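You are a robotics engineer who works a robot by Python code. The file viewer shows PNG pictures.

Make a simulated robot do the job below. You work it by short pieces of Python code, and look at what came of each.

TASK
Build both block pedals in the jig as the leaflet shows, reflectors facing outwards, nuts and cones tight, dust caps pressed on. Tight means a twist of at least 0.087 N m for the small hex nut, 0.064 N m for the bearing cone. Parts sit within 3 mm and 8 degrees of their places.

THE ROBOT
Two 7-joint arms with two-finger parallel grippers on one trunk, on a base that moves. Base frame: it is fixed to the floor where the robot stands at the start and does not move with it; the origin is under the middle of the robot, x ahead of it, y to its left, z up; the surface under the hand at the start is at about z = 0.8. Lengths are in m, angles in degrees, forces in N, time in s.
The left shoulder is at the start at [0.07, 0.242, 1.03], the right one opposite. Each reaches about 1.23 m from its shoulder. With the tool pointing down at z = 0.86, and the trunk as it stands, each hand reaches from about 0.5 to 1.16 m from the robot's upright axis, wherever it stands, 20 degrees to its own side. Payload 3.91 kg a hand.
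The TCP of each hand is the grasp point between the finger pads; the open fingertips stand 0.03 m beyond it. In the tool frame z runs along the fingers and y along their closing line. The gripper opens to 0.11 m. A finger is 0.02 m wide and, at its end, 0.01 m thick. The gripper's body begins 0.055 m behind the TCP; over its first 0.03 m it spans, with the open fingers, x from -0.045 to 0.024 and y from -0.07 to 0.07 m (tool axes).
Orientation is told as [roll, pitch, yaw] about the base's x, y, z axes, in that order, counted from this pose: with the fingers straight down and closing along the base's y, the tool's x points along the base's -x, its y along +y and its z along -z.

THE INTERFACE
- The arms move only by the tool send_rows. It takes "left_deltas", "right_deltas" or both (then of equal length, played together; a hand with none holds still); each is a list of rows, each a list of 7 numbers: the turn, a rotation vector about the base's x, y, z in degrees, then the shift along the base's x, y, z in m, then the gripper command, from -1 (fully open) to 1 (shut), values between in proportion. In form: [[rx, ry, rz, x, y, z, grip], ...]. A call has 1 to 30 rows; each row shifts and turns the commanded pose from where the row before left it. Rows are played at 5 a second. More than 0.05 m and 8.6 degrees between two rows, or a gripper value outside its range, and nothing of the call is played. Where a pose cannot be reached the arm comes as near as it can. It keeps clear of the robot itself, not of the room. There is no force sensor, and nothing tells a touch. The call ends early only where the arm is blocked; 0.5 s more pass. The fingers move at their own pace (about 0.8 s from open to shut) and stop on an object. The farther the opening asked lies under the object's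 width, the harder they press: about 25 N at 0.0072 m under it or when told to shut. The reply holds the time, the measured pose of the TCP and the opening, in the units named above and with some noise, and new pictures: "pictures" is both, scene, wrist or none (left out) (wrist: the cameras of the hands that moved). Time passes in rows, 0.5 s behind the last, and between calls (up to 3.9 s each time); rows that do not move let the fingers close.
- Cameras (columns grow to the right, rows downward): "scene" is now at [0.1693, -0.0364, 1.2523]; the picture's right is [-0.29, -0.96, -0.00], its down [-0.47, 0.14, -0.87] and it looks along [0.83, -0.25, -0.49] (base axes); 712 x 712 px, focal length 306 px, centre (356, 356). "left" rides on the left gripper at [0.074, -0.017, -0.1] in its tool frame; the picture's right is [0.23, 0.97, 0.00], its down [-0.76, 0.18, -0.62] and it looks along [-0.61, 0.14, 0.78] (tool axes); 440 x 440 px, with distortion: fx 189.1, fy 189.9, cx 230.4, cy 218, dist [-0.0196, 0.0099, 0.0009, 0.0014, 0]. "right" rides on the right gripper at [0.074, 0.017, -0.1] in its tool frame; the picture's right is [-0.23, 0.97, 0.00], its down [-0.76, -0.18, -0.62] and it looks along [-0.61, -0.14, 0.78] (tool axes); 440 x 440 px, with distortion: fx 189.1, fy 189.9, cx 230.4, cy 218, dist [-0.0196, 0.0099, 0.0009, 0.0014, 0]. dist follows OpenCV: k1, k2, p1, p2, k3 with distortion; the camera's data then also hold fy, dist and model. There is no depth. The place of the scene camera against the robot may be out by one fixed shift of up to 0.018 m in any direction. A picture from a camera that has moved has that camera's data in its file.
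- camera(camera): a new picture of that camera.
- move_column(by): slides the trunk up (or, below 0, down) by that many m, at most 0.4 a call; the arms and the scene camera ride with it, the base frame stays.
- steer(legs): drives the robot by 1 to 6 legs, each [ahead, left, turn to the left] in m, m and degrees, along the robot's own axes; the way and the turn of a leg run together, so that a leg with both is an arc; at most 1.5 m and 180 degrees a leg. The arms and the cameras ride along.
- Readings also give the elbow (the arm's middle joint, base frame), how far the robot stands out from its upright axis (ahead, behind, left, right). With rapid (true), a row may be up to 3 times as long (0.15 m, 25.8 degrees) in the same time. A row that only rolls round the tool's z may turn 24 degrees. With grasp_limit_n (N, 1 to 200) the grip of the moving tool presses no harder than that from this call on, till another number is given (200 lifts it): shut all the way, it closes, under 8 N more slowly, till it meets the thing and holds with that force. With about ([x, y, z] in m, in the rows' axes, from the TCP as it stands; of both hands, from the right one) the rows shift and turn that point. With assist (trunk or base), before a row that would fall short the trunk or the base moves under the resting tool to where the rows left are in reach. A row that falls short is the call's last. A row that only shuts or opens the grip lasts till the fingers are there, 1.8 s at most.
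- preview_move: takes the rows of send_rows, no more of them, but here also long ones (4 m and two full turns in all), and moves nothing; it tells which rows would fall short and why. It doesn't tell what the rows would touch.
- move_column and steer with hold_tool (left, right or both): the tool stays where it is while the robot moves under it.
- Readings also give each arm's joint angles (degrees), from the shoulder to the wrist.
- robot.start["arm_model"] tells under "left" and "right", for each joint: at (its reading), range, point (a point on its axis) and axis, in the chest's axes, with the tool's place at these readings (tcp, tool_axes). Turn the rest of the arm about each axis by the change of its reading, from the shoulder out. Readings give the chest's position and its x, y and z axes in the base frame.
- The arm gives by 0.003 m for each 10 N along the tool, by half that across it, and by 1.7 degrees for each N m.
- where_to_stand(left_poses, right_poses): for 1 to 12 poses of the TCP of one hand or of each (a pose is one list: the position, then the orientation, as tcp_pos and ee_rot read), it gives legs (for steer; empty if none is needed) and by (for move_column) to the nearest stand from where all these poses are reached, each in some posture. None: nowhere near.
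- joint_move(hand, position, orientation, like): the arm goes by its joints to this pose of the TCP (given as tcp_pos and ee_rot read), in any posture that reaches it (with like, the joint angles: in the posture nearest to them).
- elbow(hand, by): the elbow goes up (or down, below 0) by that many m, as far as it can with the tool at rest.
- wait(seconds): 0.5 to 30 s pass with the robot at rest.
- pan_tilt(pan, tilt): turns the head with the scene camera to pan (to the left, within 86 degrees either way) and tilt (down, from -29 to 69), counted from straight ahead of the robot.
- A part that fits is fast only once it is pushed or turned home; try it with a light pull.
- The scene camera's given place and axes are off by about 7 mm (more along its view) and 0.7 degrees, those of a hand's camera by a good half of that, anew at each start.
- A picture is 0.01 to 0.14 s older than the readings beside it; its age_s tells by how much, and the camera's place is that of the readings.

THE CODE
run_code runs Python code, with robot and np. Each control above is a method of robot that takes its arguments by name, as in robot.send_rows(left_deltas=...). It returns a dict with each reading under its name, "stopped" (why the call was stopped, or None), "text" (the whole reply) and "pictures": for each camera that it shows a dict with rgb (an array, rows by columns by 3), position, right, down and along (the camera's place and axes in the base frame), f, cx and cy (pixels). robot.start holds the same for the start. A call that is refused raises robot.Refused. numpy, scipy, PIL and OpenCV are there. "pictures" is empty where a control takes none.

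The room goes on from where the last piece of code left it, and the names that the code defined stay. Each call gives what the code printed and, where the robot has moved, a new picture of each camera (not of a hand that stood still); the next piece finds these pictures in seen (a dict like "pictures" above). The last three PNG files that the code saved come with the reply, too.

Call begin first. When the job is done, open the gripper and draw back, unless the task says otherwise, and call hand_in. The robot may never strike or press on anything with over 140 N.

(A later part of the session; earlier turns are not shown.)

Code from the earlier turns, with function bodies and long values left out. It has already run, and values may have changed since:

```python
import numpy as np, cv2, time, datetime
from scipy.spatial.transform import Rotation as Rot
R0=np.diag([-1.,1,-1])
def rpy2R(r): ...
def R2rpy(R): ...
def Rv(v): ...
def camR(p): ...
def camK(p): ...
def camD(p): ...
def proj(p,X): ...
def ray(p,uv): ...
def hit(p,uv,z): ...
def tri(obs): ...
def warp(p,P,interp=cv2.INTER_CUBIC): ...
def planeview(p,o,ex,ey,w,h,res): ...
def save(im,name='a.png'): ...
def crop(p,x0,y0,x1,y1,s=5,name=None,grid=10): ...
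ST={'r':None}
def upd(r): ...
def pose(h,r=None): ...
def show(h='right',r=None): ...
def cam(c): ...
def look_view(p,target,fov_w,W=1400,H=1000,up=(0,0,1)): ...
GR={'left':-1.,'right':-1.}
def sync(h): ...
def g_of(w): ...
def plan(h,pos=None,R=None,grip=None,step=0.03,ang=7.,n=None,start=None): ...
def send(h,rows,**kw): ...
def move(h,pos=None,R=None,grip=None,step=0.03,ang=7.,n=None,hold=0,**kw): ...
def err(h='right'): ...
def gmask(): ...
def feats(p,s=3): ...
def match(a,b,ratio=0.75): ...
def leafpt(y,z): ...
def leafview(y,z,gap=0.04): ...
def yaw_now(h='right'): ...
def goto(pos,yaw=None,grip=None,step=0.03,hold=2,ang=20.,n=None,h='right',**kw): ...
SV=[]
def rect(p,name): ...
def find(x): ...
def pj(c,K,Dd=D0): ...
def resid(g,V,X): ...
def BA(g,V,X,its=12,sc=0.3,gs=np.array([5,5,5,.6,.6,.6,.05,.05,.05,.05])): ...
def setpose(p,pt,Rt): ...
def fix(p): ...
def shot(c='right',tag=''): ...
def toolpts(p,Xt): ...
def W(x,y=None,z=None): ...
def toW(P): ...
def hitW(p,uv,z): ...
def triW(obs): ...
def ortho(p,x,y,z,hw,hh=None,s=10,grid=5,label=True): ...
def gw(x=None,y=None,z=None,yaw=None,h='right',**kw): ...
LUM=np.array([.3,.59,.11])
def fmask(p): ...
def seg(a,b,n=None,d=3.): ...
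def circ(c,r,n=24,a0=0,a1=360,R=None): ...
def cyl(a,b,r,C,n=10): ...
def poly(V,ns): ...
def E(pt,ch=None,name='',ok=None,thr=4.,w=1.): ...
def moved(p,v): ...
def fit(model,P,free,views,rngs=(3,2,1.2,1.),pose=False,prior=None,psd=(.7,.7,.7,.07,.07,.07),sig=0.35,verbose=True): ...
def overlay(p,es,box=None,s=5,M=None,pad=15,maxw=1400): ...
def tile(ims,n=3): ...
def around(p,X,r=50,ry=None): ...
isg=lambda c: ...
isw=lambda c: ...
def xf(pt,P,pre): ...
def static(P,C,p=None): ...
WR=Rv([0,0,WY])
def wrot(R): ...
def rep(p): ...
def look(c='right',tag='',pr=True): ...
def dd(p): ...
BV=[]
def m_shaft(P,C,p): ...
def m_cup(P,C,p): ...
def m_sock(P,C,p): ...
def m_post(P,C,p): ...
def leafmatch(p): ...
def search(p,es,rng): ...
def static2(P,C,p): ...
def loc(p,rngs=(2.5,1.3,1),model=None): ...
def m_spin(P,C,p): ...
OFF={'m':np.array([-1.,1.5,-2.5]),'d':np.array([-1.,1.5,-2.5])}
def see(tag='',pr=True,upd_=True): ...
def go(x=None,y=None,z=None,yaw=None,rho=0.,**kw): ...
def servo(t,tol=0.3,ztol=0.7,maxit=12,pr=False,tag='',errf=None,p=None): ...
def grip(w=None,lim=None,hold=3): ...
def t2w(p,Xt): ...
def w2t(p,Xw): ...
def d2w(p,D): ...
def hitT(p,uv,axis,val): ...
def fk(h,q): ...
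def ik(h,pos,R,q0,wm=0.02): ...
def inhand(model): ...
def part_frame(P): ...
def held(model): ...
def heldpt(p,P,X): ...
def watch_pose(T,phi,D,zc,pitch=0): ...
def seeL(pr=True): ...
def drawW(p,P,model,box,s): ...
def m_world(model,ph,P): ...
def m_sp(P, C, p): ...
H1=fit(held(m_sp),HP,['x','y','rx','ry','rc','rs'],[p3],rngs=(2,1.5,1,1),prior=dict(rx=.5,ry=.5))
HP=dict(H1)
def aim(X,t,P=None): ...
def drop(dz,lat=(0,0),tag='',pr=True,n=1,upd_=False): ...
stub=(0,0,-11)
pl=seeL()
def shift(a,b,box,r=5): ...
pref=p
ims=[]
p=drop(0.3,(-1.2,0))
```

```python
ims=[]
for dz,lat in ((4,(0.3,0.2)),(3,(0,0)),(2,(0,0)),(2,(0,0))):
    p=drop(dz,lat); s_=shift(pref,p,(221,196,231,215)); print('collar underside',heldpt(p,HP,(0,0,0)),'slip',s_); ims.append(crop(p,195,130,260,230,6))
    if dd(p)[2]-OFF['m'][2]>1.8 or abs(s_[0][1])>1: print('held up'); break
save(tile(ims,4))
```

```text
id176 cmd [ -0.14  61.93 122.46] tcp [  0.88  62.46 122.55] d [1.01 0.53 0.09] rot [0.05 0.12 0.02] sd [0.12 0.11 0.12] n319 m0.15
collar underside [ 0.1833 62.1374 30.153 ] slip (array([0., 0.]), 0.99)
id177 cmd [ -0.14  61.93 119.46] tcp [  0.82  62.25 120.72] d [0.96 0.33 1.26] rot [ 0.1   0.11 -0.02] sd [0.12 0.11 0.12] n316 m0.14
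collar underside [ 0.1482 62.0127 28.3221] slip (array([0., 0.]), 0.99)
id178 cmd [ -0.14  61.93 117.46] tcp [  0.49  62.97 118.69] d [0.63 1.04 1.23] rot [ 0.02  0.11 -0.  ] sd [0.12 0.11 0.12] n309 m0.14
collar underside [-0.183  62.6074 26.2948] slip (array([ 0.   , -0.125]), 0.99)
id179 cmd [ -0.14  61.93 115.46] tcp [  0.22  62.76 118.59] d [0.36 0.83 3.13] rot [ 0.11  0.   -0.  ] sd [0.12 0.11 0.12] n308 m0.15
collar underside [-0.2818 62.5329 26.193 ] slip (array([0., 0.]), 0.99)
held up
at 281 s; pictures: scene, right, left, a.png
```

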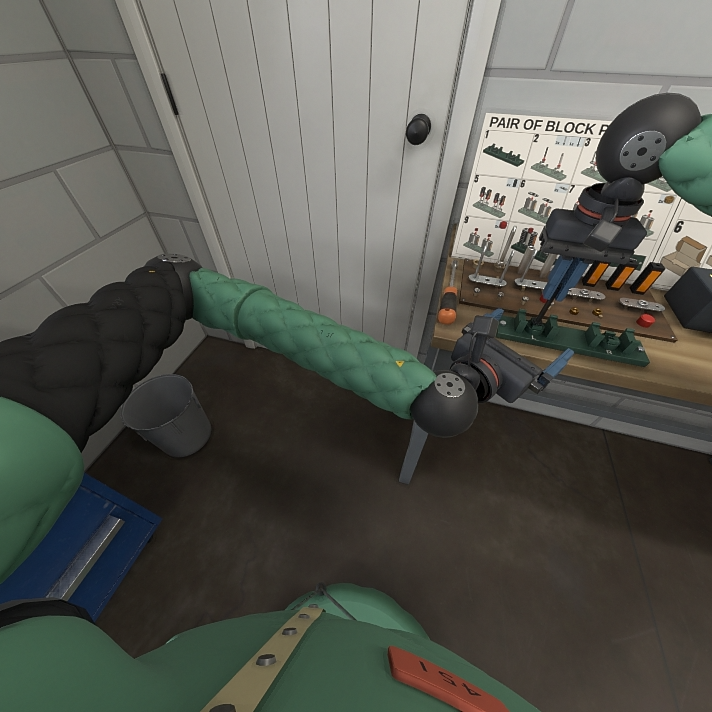

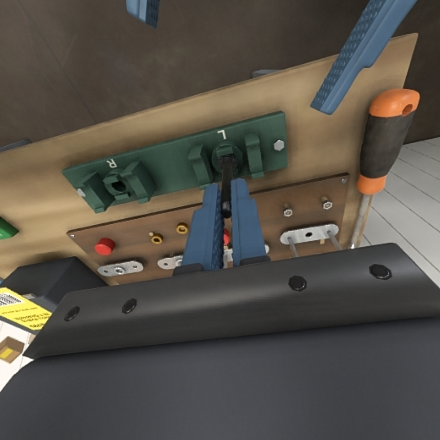

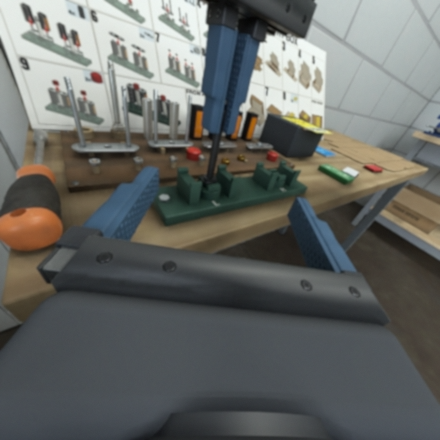

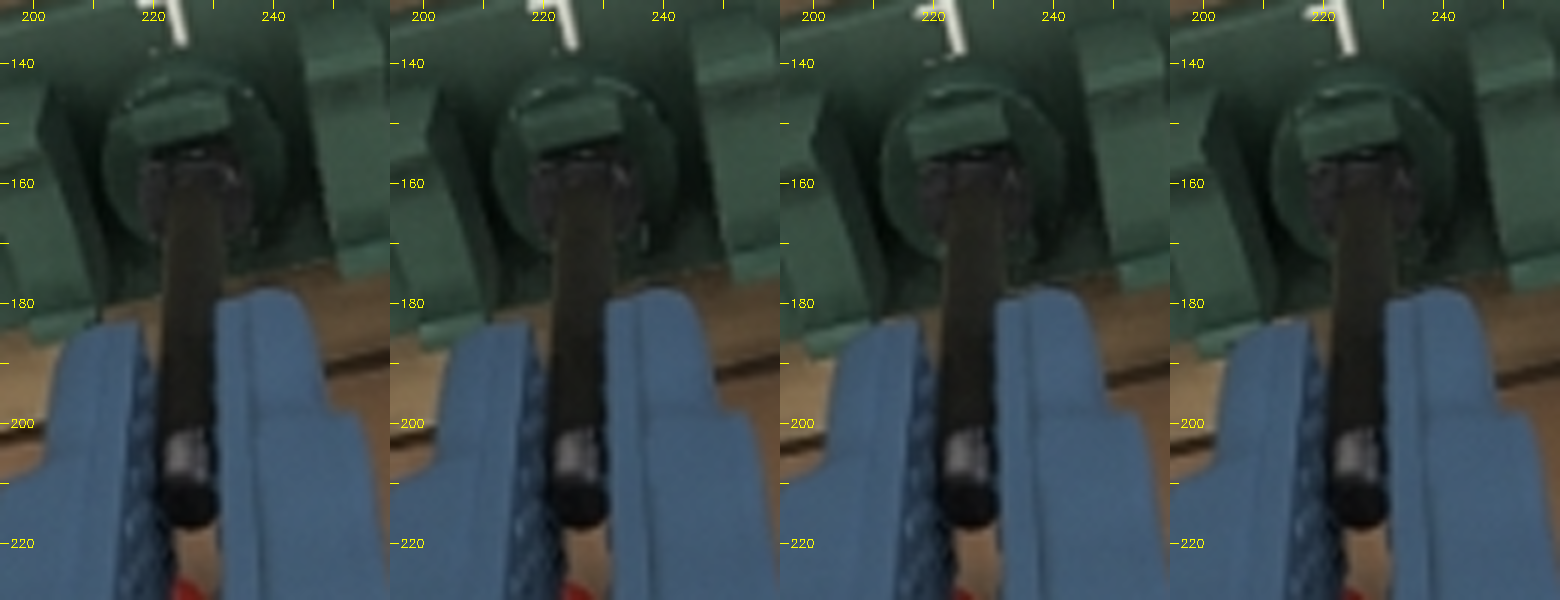

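```python
p=drop(-2.2); grip(28); go(z=175,step=0.01); p=see(); pa=p
go(204,120,190,hold=0); go(z=152,step=0.012); p=servo((204,120,150),1.0,1.5)
go(z=112,step=0.006); p=servo((204,120.3,112),0.4,0.7)
grip(None,15); p1=see(); 
go(z=140,step=0.003); p2=see(); print(ST['r']['right_opening'])
print('from pick',w2t(p1,[204,120,20]),w2t(p1,[204,120,112]))
save(tile([crop(q,180,120,280,240,4) for q in (pa,p1,p2)]))
```

```text
id180 cmd [ -0.14  61.93 117.66] tcp [  0.4   62.7  118.55] d [0.54 0.77 0.88] rot [0.13 0.1  0.01] sd [0.12 0.11 0.11] n308 m0.13
opening 28.1
id181 cmd [ -0.14  61.93 175.37] tcp [ -0.08  62.6  175.09] d [ 0.06  0.67 -0.28] rot [0.2  0.21 0.02] sd [0.18 0.17 0.15] n340 m0.12
servo it 1 err [-0.1  -0.23 -0.63] id183 cmd [202.23 119.41 150.02] tcp [204.1  120.23 150.63] d [1.88 0.82 0.61] rot [0.17 0.2  0.04] sd [0.21 0.17 0.16] n60 m0.08
servo it 6 err [-0.17 -0.12  0.48] id190 cmd [203.13 120.07 112.98] tcp [204.17 120.42 111.52] d [ 1.03  0.35 -1.46] rot [0.22 0.22 0.01] sd [0.22 0.15 0.18] n38 m0.09
opening 8.2
id191 cmd [203.13 120.07 112.98] tcp [203.78 120.16 111.81] d [ 0.65  0.1  -1.17] rot [0.11 0.12 0.01] sd [0.19 0.13 0.17] n41 m0.10
id192 cmd [203.13 120.07 141.07] tcp [203.53 120.19 140.14] d [ 0.4   0.12 -0.93] rot [0.12 0.08 0.09] sd [0.19 0.14 0.15] n62 m0.08
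0.0082
from pick [-0.409  -0.3378 91.8076] [-0.2197 -0.1604 -0.1921]
at 300 s; pictures: scene, right, left, a.png
```

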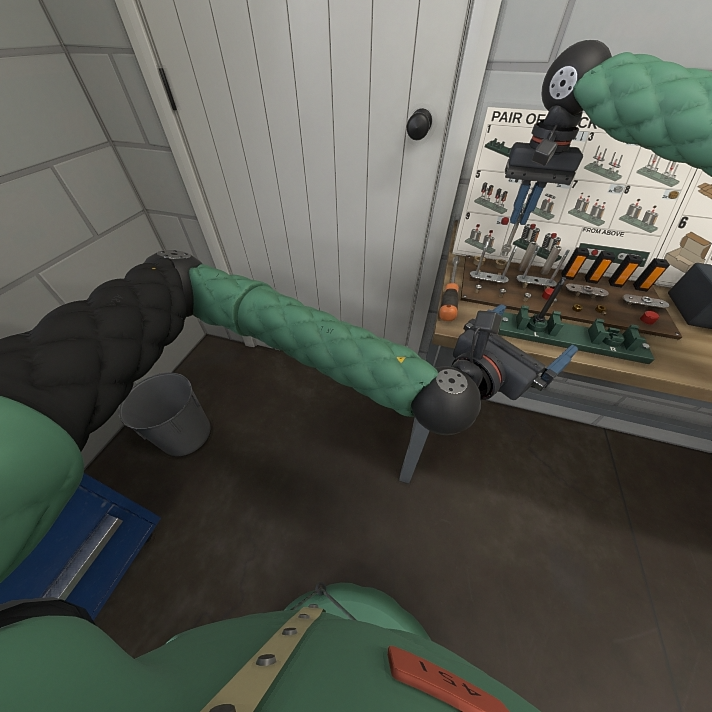

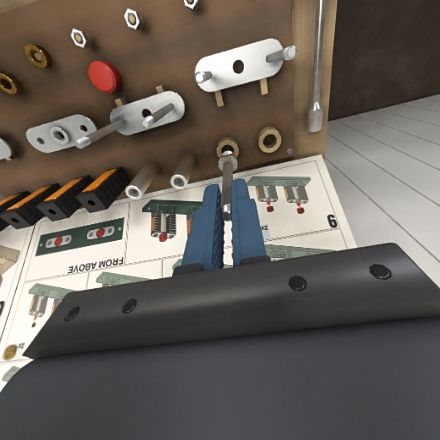

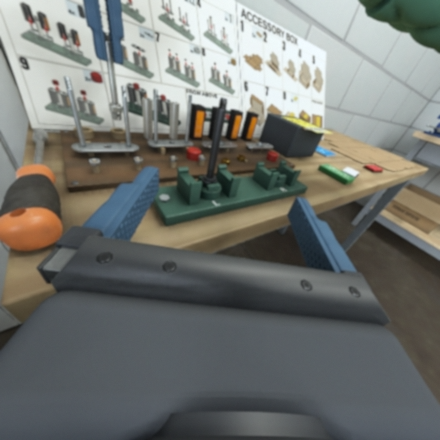

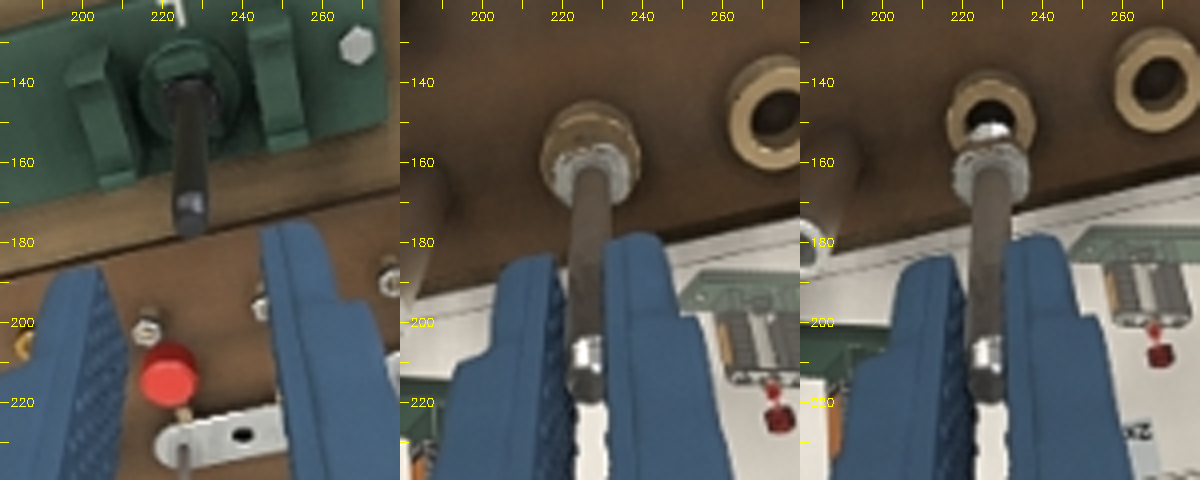

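```python
go(z=228,step=0.015,hold=0); go(0,-62,228,hold=0); go(-8,-62,155,step=0.012); p=see()
HP.update(x=0.4,y=-0.35,z=-91.8,rx=0,ry=0,ch=None,rc=9.4,rs=7.0,ls=11.5)
HP=fit(held(m_sp),HP,['x','y','rx','ry','rc','rs'],[p2,p],rngs=(1.5,1,1),prior=dict(rx=.4,ry=.4,rc=.2,rs=.2,x=.5,y=.5))
save(np.hstack([crop(p,195,135,260,230,10),overlay(p,held(m_sp)(HP,None,p),[195,135,260,230],10)]))
```

```text
id193 cmd [ -8.68 -62.17 156.01] tcp [ -7.27 -61.7  156.28] d [1.41 0.47 0.27] rot [ 0.12  0.03 -0.02] sd [0.15 0.15 0.12] n320 m0.12
x=0.66(0.10) y=-0.37(0.06) rx=-0.07(0.11) ry=-0.44(0.10) rc=9.54(0.06) rs=7.04(0.11) | n [59, 59] med 0.14
at 306 s; pictures: scene, right, left, a.png
```

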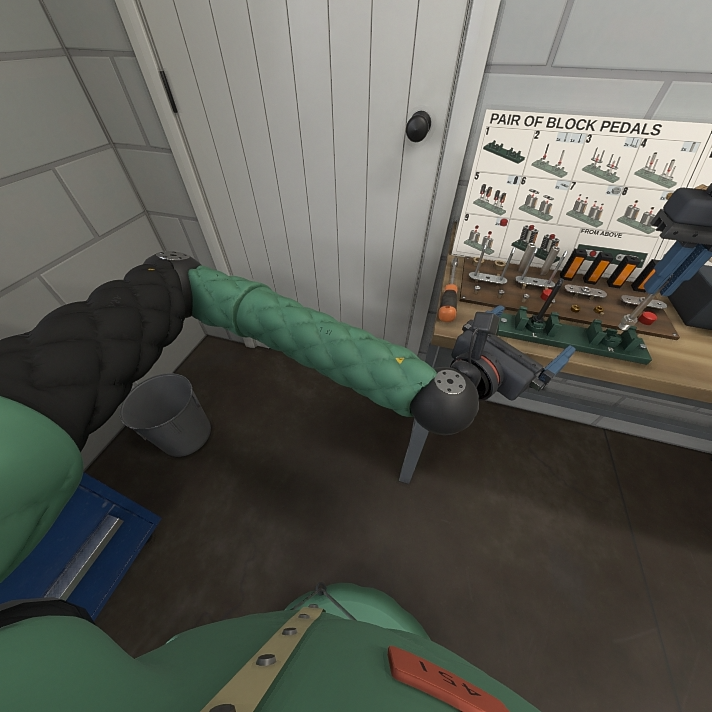

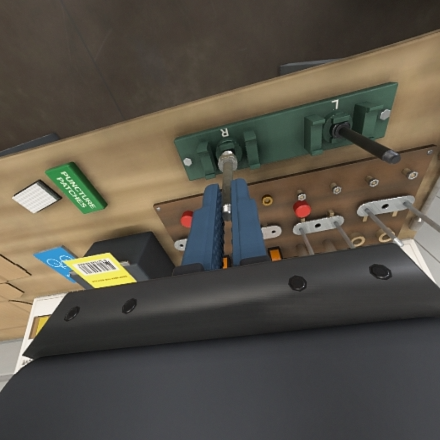

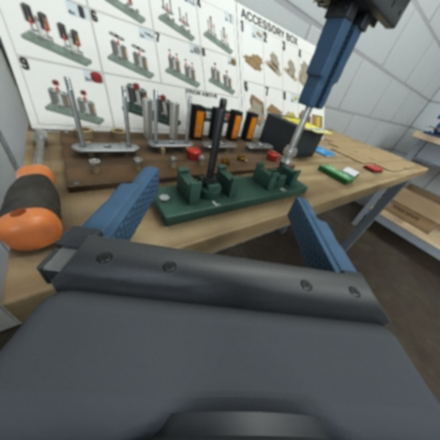

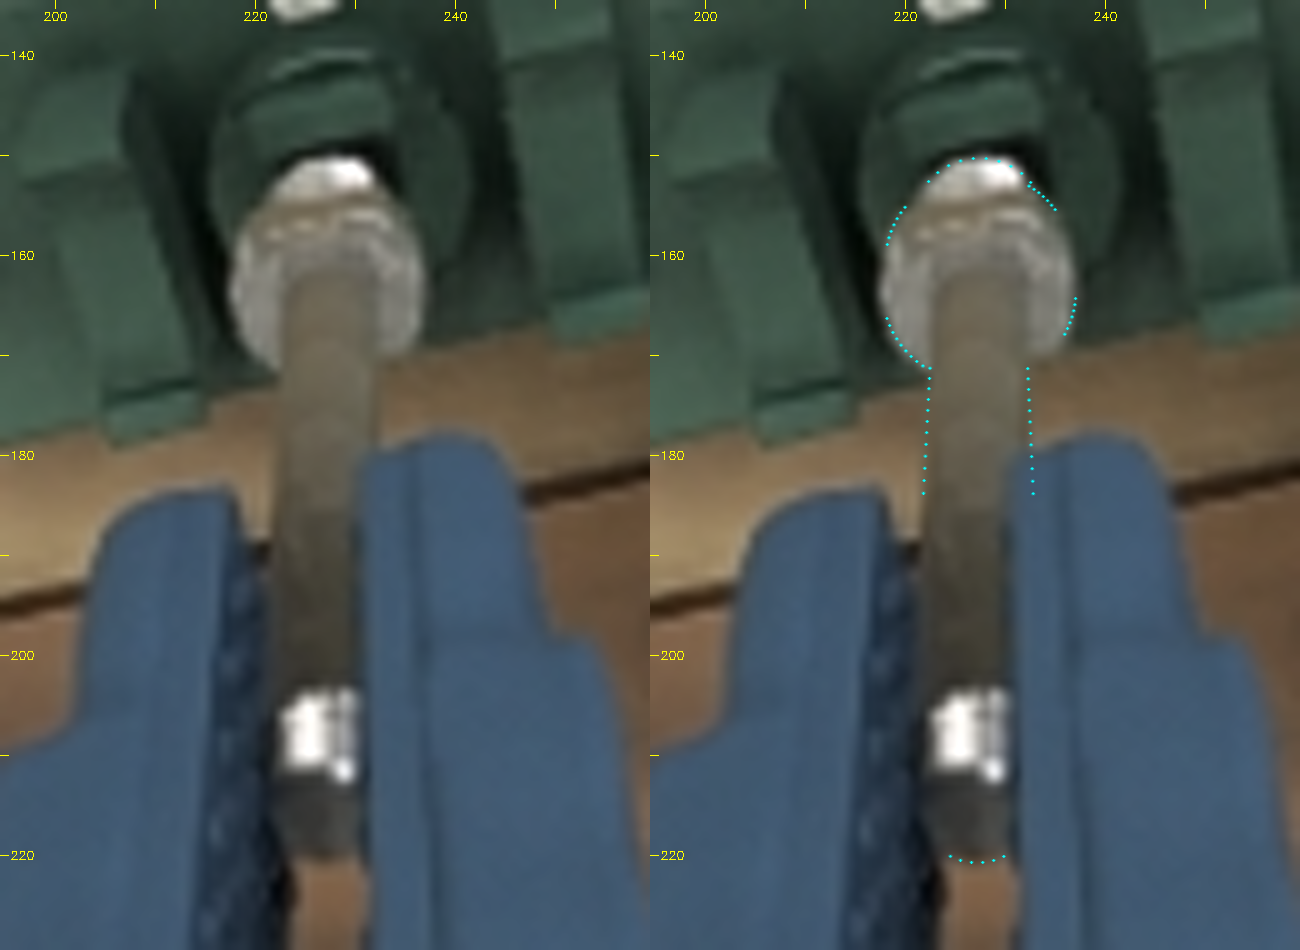

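```python
def insert(X,xy,z_end,steps=(4,),box=None,load=1.6,maxtry=8,pref=None,P=None,p=None):
    """lower held point X along xy until it reaches z_end; stops when held up for good"""
    base=OFF['m'][2]; tries=0; k=0; pref=pref or p
    pat=[(0,0),(-.6,0),(0,.6),(.6,0),(0,-.6),(-.7,.7),(.7,.7),(.7,-.7),(-.7,-.7)]
    while True:
        c=heldpt(p,P or HP,X); lag=dd(p)[2]-base; e=np.array(xy)-c[:2]
        sl=shift(pref,p,box) if box else None
        print('   at',np.round(c,2),'lag %.2f'%lag,'slip',sl)
        if box and np.abs(sl[0]).max()>1.1 and sl[1]>0.8: print('SLIPPED'); return p,False
        if c[2]<=z_end: return p,True
        if lag>load:
            if tries>=maxtry: print('HELD UP'); return p,False
            v=e*1.3+np.array(pat[tries%len(pat)]); tries+=1; dz=float(np.clip(load+0.9-lag,-3,0.6))
            if np.hypot(np.linalg.norm(v),dz)<1.2: v=v/max(np.linalg.norm(v),1e-3)*1.1
            p=drop(dz,v,pr=False)
        else:
            dz=max(1.3,min(steps[min(k,len(steps)-1)],c[2]-z_end+0.7)); k+=1
            p=drop(dz,np.clip(e*0.5,-.6,.6),pr=False)
stub=(0,0,-11.5)
go(-0.5,-61.7,142,step=0.008); p=servo((0,0,0),0.4,0.7,errf=aim(stub,(0,-62,33.8)))
p=drop(6.5,upd_=True); print(heldpt(p,HP,stub))
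p=servo((0,0,0),0.25,0.5,errf=aim(stub,(-0.1,-62,27.2)),p=p)
p,ok=insert((0,0,0),(0,-62),26.6,box=(221,199,231,218),p=p)
crop(p,195,130,260,230,8,'a.png');
```

```text
servo it 4 err [-0.23 -0.21  0.34] id198 cmd [ -0.88 -62.1  136.63] tcp [ -0.33 -61.68 136.76] d [0.54 0.41 0.13] rot [0.15 0.1  0.  ] sd [0.13 0.14 0.1 ] n300 m0.12
id199 cmd [ -0.88 -62.1  130.13] tcp [ -0.04 -62.28 129.84] d [ 0.84 -0.18 -0.29] rot [ 0.16  0.12 -0.  ] sd [0.13 0.13 0.1 ] n298 m0.13
[  0.5017 -62.3762  26.537 ]
servo it 2 err [ 0.17 -0.    0.02] id201 cmd [ -1.45 -62.14 130.31] tcp [ -0.87 -61.89 130.48] d [0.58 0.25 0.17] rot [ 0.15  0.09 -0.01] sd [0.13 0.13 0.1 ] n293 m0.12
   at [ -0.34 -62.02  38.68] lag 0.05 slip (array([0., 0.]), 1.0)
   at [ -0.06 -62.22  34.6 ] lag -0.03 slip (array([0., 0.]), 1.0)
   at [  0.07 -62.39  30.62] lag -0.01 slip (array([0., 0.]), 1.0)
   at [ -0.07 -61.63  26.59] lag -0.04 slip (array([0., 0.]), 1.0)
at 313 s; pictures: scene, right, left, a.png
```

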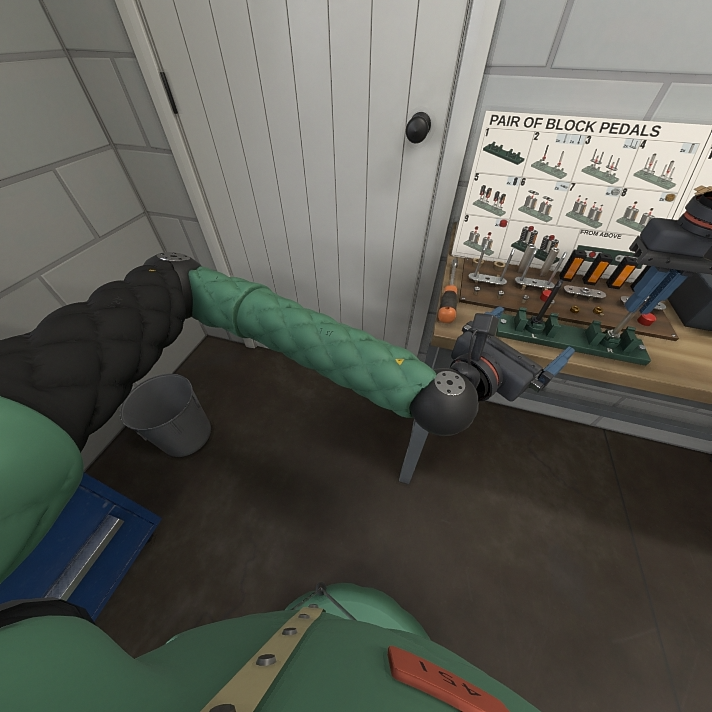

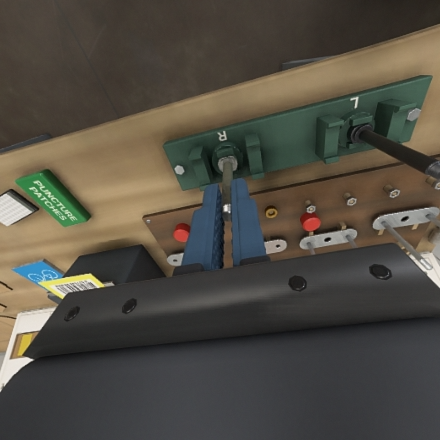

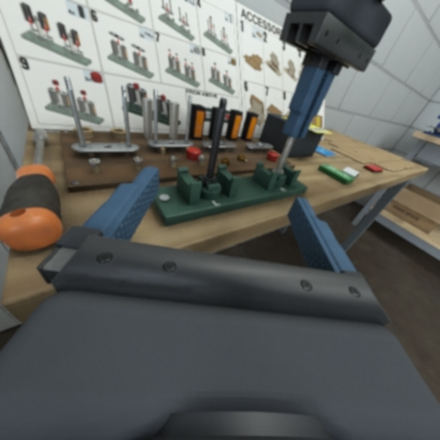

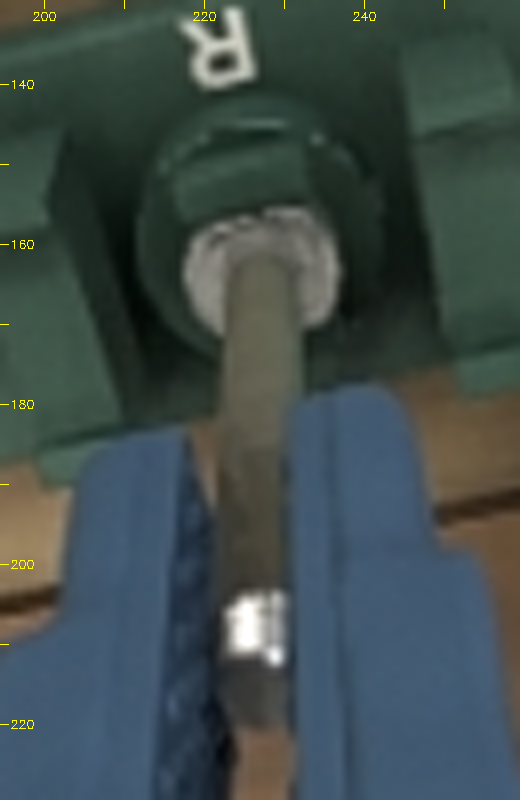

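```python
p=drop(3); print(heldpt(p,HP,(0,0,0))); p=drop(-2.4); grip(28); go(z=175,step=0.01,grip=None)
grip(90)
V2=[]
for a in [(0,-62,172,0),(40,0,172,0),(0,62,172,0),(20,50,172,-60),(20,-30,172,-60),(20,-50,172,60),(20,40,172,60),(140,50,150,0),(130,150,150,0),(190,150,150,0),(190,60,150,0)]:
    go(*a); V2.append(see())
def m_spin2(P,C,p):
    a=np.array([P['x'],P['y'],36.]); ax=np.array([P['ax'],P['ay'],100.])/100
    s1,s2=cyl(a+ax*10,a+ax*68,P['r'],C,14)
    s3,s4=cyl(a+ax*73,a+ax*(P['t']-38),P['r2'],C,4)
    az=np.degrees(np.arctan2(a[1]-C[1],a[0]-C[0]))
    return [E(s1,None,thr=3),E(s2,None,thr=3),E(s3,None,thr=3),E(s4,None,thr=3),E(circ(a+ax*(P['t']-36),P['r3'],10,az-60,az+60),None,thr=3)]
SPN=[fit(m_spin2,dict(x=0,y=y,ax=0,ay=0,r=4.4,r2=4.1,r3=3.1,t=118),['x','y','ax','ay','r','r2','r3','t'],V2[:7],rngs=(2,1.5,1,1),prior=dict(x=.3,y=.3)) for y in (62,-62)]
save(tile([overlay(q,m_spin2(SPN[k],toW(q['position']),q),around(q,(0,62-124*k,85),55),4) for q,k in zip(V2[:7],(1,1,0,0,1,1))]))
```

```text
id205 cmd [ -1.28 -61.82 115.31] tcp [ -0.96 -61.48 118.1 ] d [0.32 0.34 2.79] rot [ 0.13 -0.08 -0.02] sd [0.12 0.12 0.09] n280 m0.12
[ -0.1765 -61.6353  26.2993]
id206 cmd [ -1.28 -61.82 117.71] tcp [ -0.77 -61.65 118.09] d [0.52 0.17 0.38] rot [0.21 0.02 0.01] sd [0.12 0.12 0.09] n282 m0.12
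opening 28.1
opening 89.6
id207 cmd [ -0.65 -62.23 171.88] tcp [  0.48 -60.92 172.05] d [1.13 1.31 0.17] rot [ 0.02  0.14 -0.02] sd [0.18 0.18 0.14] n305 m0.11
id208 cmd [ 39.16  -0.66 171.86] tcp [ 37.5   -1.26 171.69] d [-1.66 -0.6  -0.18] rot [-0.03  0.12  0.  ] sd [0.16 0.17 0.09] n409 m0.12
id209 cmd [  0.16  61.84 171.99] tcp [  1.19  63.44 171.7 ] d [ 1.04  1.6  -0.29] rot [ 0.01  0.13 -0.01] sd [0.19 0.18 0.17] n309 m0.11
id210 cmd [ 19.68  49.27 172.11] tcp [ 21.77  48.85 171.13] d [ 2.09 -0.41 -0.98] rot [ -0.12   0.23 -60.03] sd [0.16 0.15 0.15] n316 m0.14
id211 cmd [ 18.97 -30.28 172.45] tcp [ 17.08 -26.58 172.07] d [-1.89  3.7  -0.38] rot [ -0.11   0.24 -59.94] sd [0.15 0.18 0.16] n262 m0.11
id212 cmd [ 20.14 -51.65 172.43] tcp [ 19.56 -52.11 171.37] d [-0.58 -0.46 -1.05] rot [ 0.05 -0.31 60.16] sd [0.11 0.13 0.16] n329 m0.09
id213 cmd [ 20.31  39.2  172.68] tcp [ 18.63  40.87 172.04] d [-1.68  1.67 -0.63] rot [ 0.09 -0.1  59.93] sd [0.11 0.16 0.12] n312 m0.09
id214 cmd [140.86  48.85 150.66] tcp [139.86  50.49 150.14] d [-1.01  1.64 -0.52] rot [0.16 0.01 0.04] sd [0.14 0.18 0.1 ] n152 m0.14
id215 cmd [130.92 148.65 150.6 ] tcp [130.59 150.2  149.14] d [-0.33  1.55 -1.46] rot [ 0.15 -0.01  0.06] sd [0.18 0.17 0.25] n112 m0.37
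id216 cmd [190.69 148.57 150.95] tcp [190.25 147.94 148.13] d [-0.44 -0.63 -2.82] rot [0.13 0.03 0.08] sd [0.21 0.15 0.16] n67 m0.11
id217 cmd [190.59  59.4  151.7 ] tcp [188.92  62.38 151.28] d [-1.66  2.99 -0.41] rot [ 0.15 -0.01  0.05] sd [0.2  0.15 0.13] n70 m0.10
x=-0.22(0.10) y=62.44(0.14) ax=0.13(0.16) ay=-0.12(0.20) r=4.39(0.03) r2=4.15(0.05) r3=3.16(0.10) t=117.83(0.20) | n [45, 44, 44, 40, 44, 40, 46] med 0.26
x=-0.27(0.08) y=-61.88(0.12) ax=0.18(0.13) ay=0.15(0.18) r=4.57(0.03) r2=4.07(0.05) r3=3.10(0.10) t=117.80(0.21) | n [41, 43, 46, 45, 46, 45, 41] med 0.14
at 337 s; pictures: scene, right, left, a.png
```

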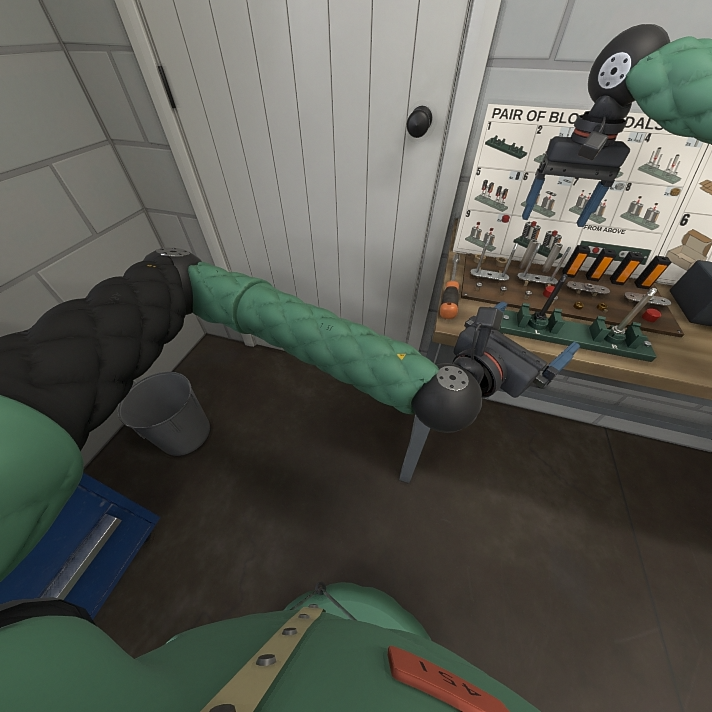

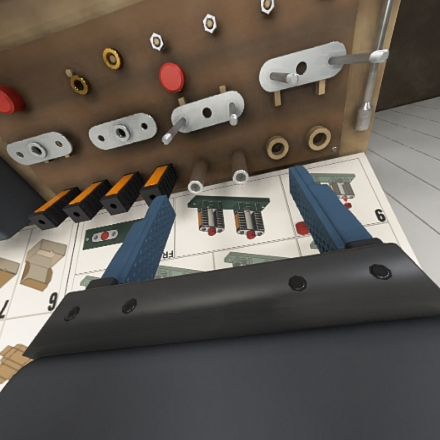

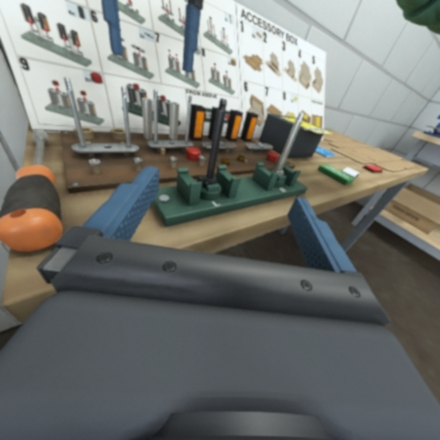

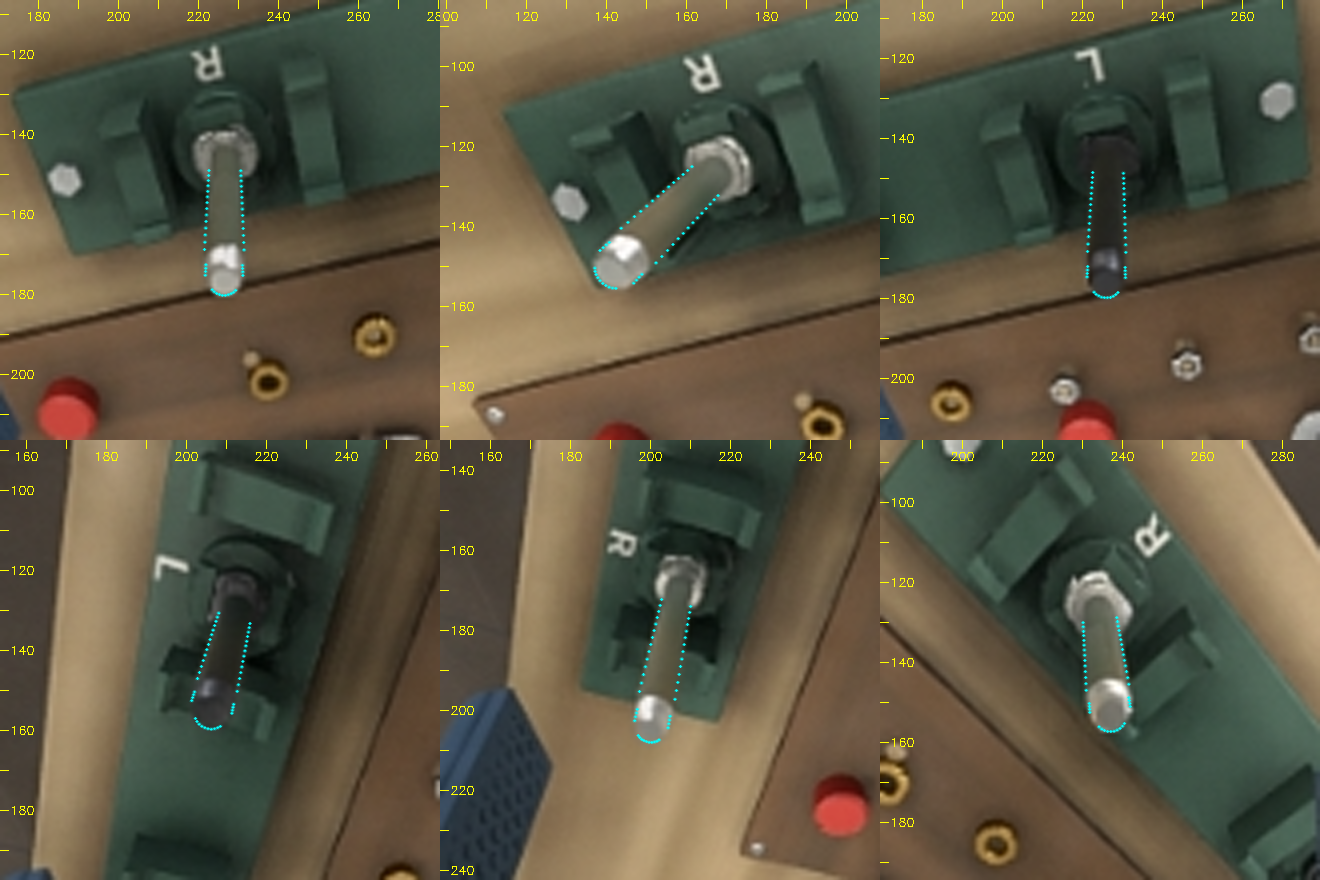

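```python
def placed(model):
    """model in part coordinates, posed in W by x,y,z,rx,ry,rz"""
    def m(P,C,p):
        R=Rv([P['rx'],P['ry'],P['rz']]); t=np.array([P['x'],P['y'],P['z']]); es=model(P,(C-t)@R,p)
        for e in es: e['P']=e['P']@R.T+t; e['T']=e['T']@R.T
        return es
    return m
def stadium(P,C,ch,thr=5,n=12):
    a,w,t=P['a'],P['w'],P['th']; es=[]
    for pt in [seg((w,-a,0),(w,a,0),2*n),circ((0,a,0),w,n,0,180),seg((-w,a,0),(-w,-a,0),2*n),circ((0,-a,0),w,n,180,360)]:
        X,T_=pt; nrm=np.c_[T_[:,1],-T_[:,0],0*T_[:,0]]; fac=((C-X)*nrm).sum(1)>0
        X=X.copy(); X[fac,2]=-t
        es.append(E((X,T_),ch,thr=thr,w=np.where(fac,0.4,1.)))
    return es
def m_inner(P,C,p):
    es=stadium(P,C,LUM)
    es.append(E(circ((0,0,0),P['rh'],16),-LUM,thr=8))
    for sg in (1,-1):
        s1,s2=cyl((0,sg*P['d'],22),(0,sg*P['d'],P['t']-P.get('cut',3)),P['r'],C,10); es+=[E(s1,None,thr=3,w=.6),E(s2,None,thr=3,w=.6)]
        if not P.get('cut'):
            az=np.degrees(np.arctan2(sg*P['d']-C[1],-C[0])); es.append(E(circ((0,sg*P['d'],P['t']),P['r']-.8,6,az-50,az+50),None,thr=4))
    return es
I0=dict(x=150,y=48,z=16,rx=0,ry=0,rz=0,a=27,w=13,th=3,rh=4.9,d=27,t=75,r=2.9)
vsA=[V2[7],V2[10],V2[9],BV[3],BV[4],SV[1],SV[2],SV[6],SV[7],SV[15],SV[16]]
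IA=fit(placed(m_inner),I0,['x','y','z','rz','a','w','rh','d','t','r','th'],vsA,rngs=(4,3,2,1.2,1),prior=dict(th=1))
vsB=[V2[8],V2[9],V2[10],BV[0],BV[1],BV[5],SV[1],SV[8],SV[14]]
IB=fit(placed(m_inner),{**IA,'x':135.5,'y':151},['x','y','z','rz','a','w','rh','d','t','r'],vsB,rngs=(4,3,2,1.2,1))
save(tile([overlay(q,placed(m_inner)(P_,toW(q['position']),q),around(q,(P_['x'],P_['y'],55),60),4) for q,P_ in [(vsA[0],IA),(vsA[1],IA),(vsA[3],IA),(vsB[0],IB),(vsB[1],IB),(vsB[5],IB)]]))
```

```text
x=147.98(0.02) y=49.71(0.02) z=20.83(0.10) rz=1.14(0.05) a=26.83(0.06) w=12.97(0.03) rh=4.71(0.03) d=26.90(0.03) t=74.70(0.12) r=2.89(0.02) th=0.66(0.28) | n 1358 med 0.14
x=132.87(0.02) y=147.11(0.02) z=20.64(0.09) rz=-1.10(0.04) a=26.89(0.05) w=12.92(0.02) rh=4.83(0.04) d=26.88(0.03) t=75.92(0.17) r=2.86(0.02) | n 1184 med 0.16
at 337 s; pictures: a.png
```

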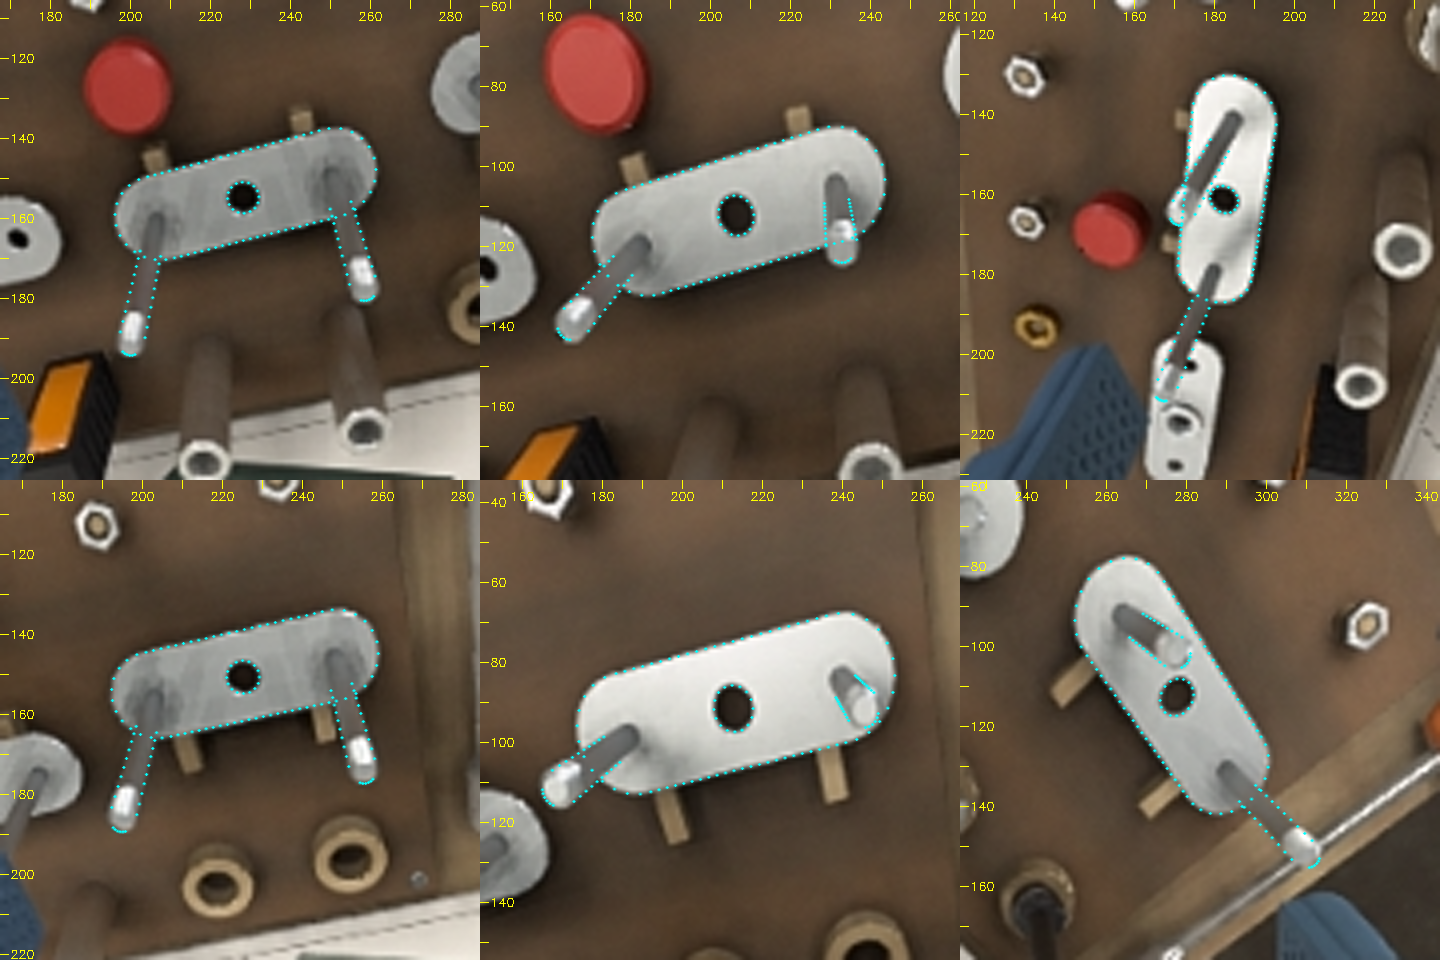

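```python
def from_world(p,P):
    """part posed in W -> pose in the hand"""
    Rw=Rv([P['rx'],P['ry'],P['rz']]); Rt=WR.T@p['tR']; t=w2t(p,[P['x'],P['y'],P['z']]); rv=np.degrees(Rot.from_matrix(R0@Rt.T@Rw).as_rotvec())
    return {**P,'x':-t[0],'y':t[1],'z':-t[2],'rx':rv[0],'ry':rv[1],'rz':rv[2]}
def to_world(p,P):
    R,t=part_frame(P); Rw=WR.T@p['tR']@R; c=t2w(p,t); rv=np.degrees(Rot.from_matrix(Rw).as_rotvec())
    return {**P,'x':c[0],'y':c[1],'z':c[2],'rx':rv[0],'ry':rv[1],'rz':rv[2]}
def ps6(P): return np.round([P[k] for k in ('x','y','z','rx','ry','rz')],2)
def pick_inner(I):
    go(I['x'],I['y'],150,I['rz'],grip=g_of(0.078)); p=servo((I['x'],I['y']+.3,138),1.0,1.5)
    go(z=101,step=0.006); p=servo((I['x'],I['y']+.3,101),0.45,0.8)
    grip(None,15); p1=see(); H=from_world(p1,I); print('from pick',ps6(H))
    go(z=125,step=0.003); p2=see(); print(ST['r']['right_opening'])
    H['cut']=28
    H=fit(held(m_inner),H,['x','y','z','rx','ry','rz'],[p2],rngs=(2,1.2,1),prior=dict(z=.3,rx=.3,ry=.5))
    save(tile([crop(p1,150,110,310,250,4),overlay(p2,held(m_inner)(H,None,p2),[150,110,310,250],4)]))
    return H
HP=pick_inner(IB)
```

```text
servo it 2 err [ 0.41  0.42 -1.13] id220 cmd [133.57 146.23 140.5 ] tcp [132.46 146.99 139.13] d [-1.11  0.76 -1.37] rot [ 0.1  -0.01 -1.32] sd [0.17 0.17 0.28] n79 m0.25
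servo it 2 err [-0.02  0.26  0.07] id223 cmd [132.8  145.93 101.75] tcp [132.89 147.15 100.93] d [ 0.09  1.22 -0.82] rot [ 0.08  0.09 -1.21] sd [0.13 0.18 0.58] n59 m0.22
opening 58.7
id224 cmd [132.8  145.93 101.75] tcp [133.11 146.69 101.34] d [ 0.31  0.77 -0.41] rot [-0.01  0.1  -1.28] sd [0.13 0.18 0.56] n59 m0.18
from pick [ -0.11   0.42 -80.7    0.01  -0.1    0.18]
id225 cmd [132.8  145.93 125.77] tcp [133.69 147.02 124.01] d [ 0.89  1.09 -1.76] rot [-0.1   0.1  -1.23] sd [0.15 0.2  0.36] n67 m0.23
0.0587
x=0.68(0.12) y=-0.28(0.09) z=-80.24(0.26) rx=-0.04(0.16) ry=-1.07(0.29) rz=-0.14(0.24) | n [120] med 0.16
at 347 s; pictures: scene, right, left, a.png
```

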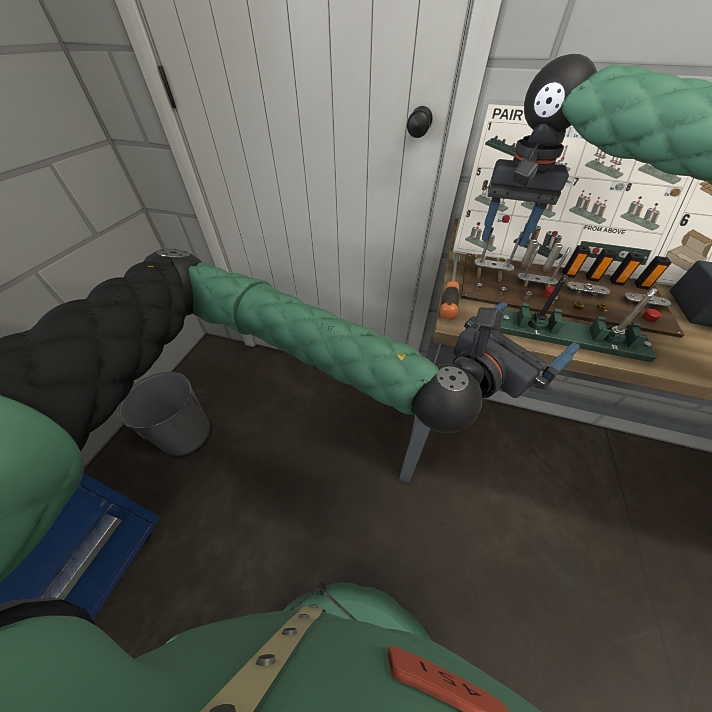

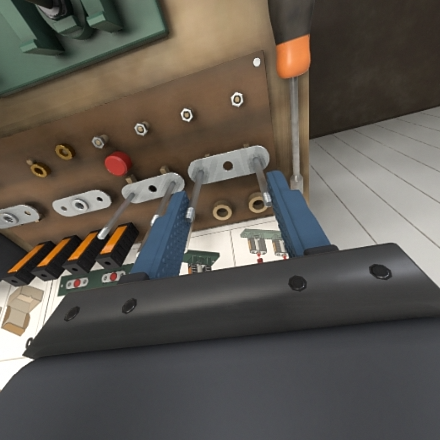

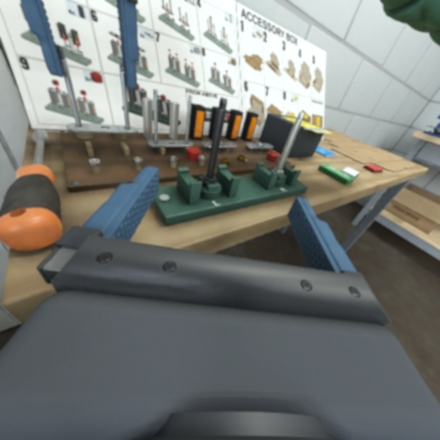

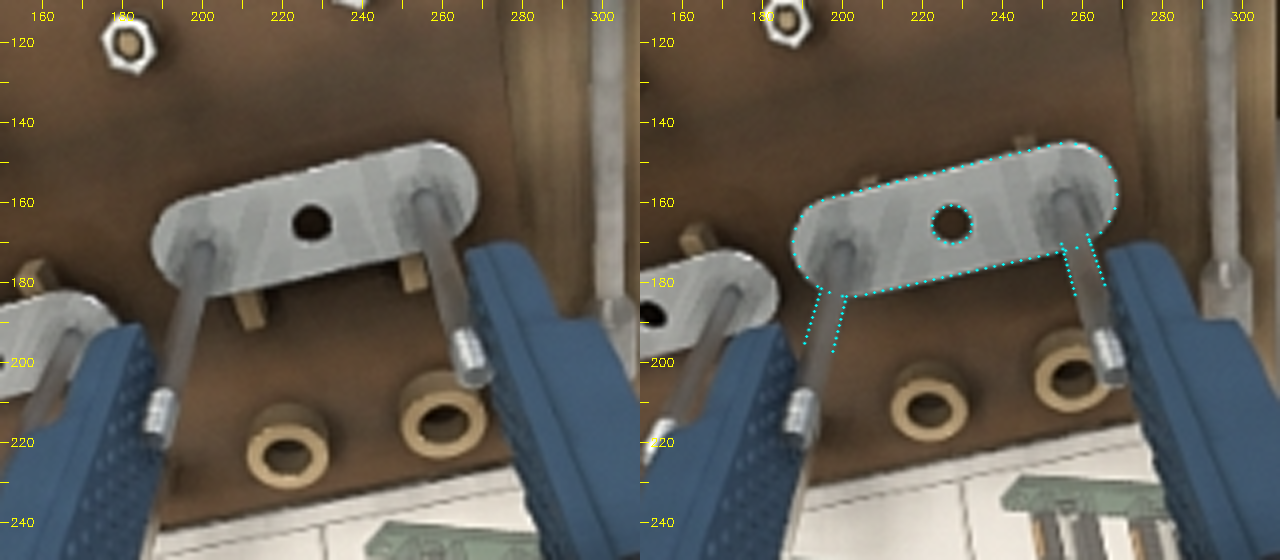

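```python
go(z=220,step=0.015,hold=0); go(0,62.3,220,0); p=servo((0,0,0),0.8,1.0,errf=aim((0,0,0),(-0.1,62.35,130))); pl=seeL()
HP.update(cut=0,t=75,th=2)
def m_inner2(P,C,p):
    es=m_inner(P,C,p); return es
HP=fit(held(m_inner),HP,['x','y','z','rx','ry','rz'],[p],rngs=(1.5,1.2,1),prior=dict(z=.3,rx=.3,ry=.5))
print(ps6(to_world(p,HP)))
save(np.hstack([overlay(p,held(m_inner)(HP,None,p),[165,120,295,240],5),overlay(pl,placed(m_inner)(to_world(p,HP),toW(pl['position']),pl),[165,10,295,130],5)]))
```

```text
servo it 2 err [-0.72  0.04 -0.69] id228 cmd [  1.3   61.62 212.58] tcp [ -0.1   62.37 210.94] d [-1.39  0.75 -1.64] rot [ 0.16 -0.03 -0.2 ] sd [0.22 0.22 0.19] n289 m0.10
L id229 cmd [-91.67 105.43  61.  ] tcp [-91.72 105.66  61.36] d [-0.06  0.23  0.36] rot [-46.76  89.86  98.51] sd [0.21 0.2  0.21] n298 m0.26
x=0.67(0.12) y=-0.34(0.09) z=-80.09(0.23) rx=-0.09(0.13) ry=-1.10(0.12) rz=-0.03(0.22) | n [114] med 0.11
[  0.62  62.26 130.85   0.07  -1.13  -0.23]
at 352 s; pictures: scene, right, a.png
```

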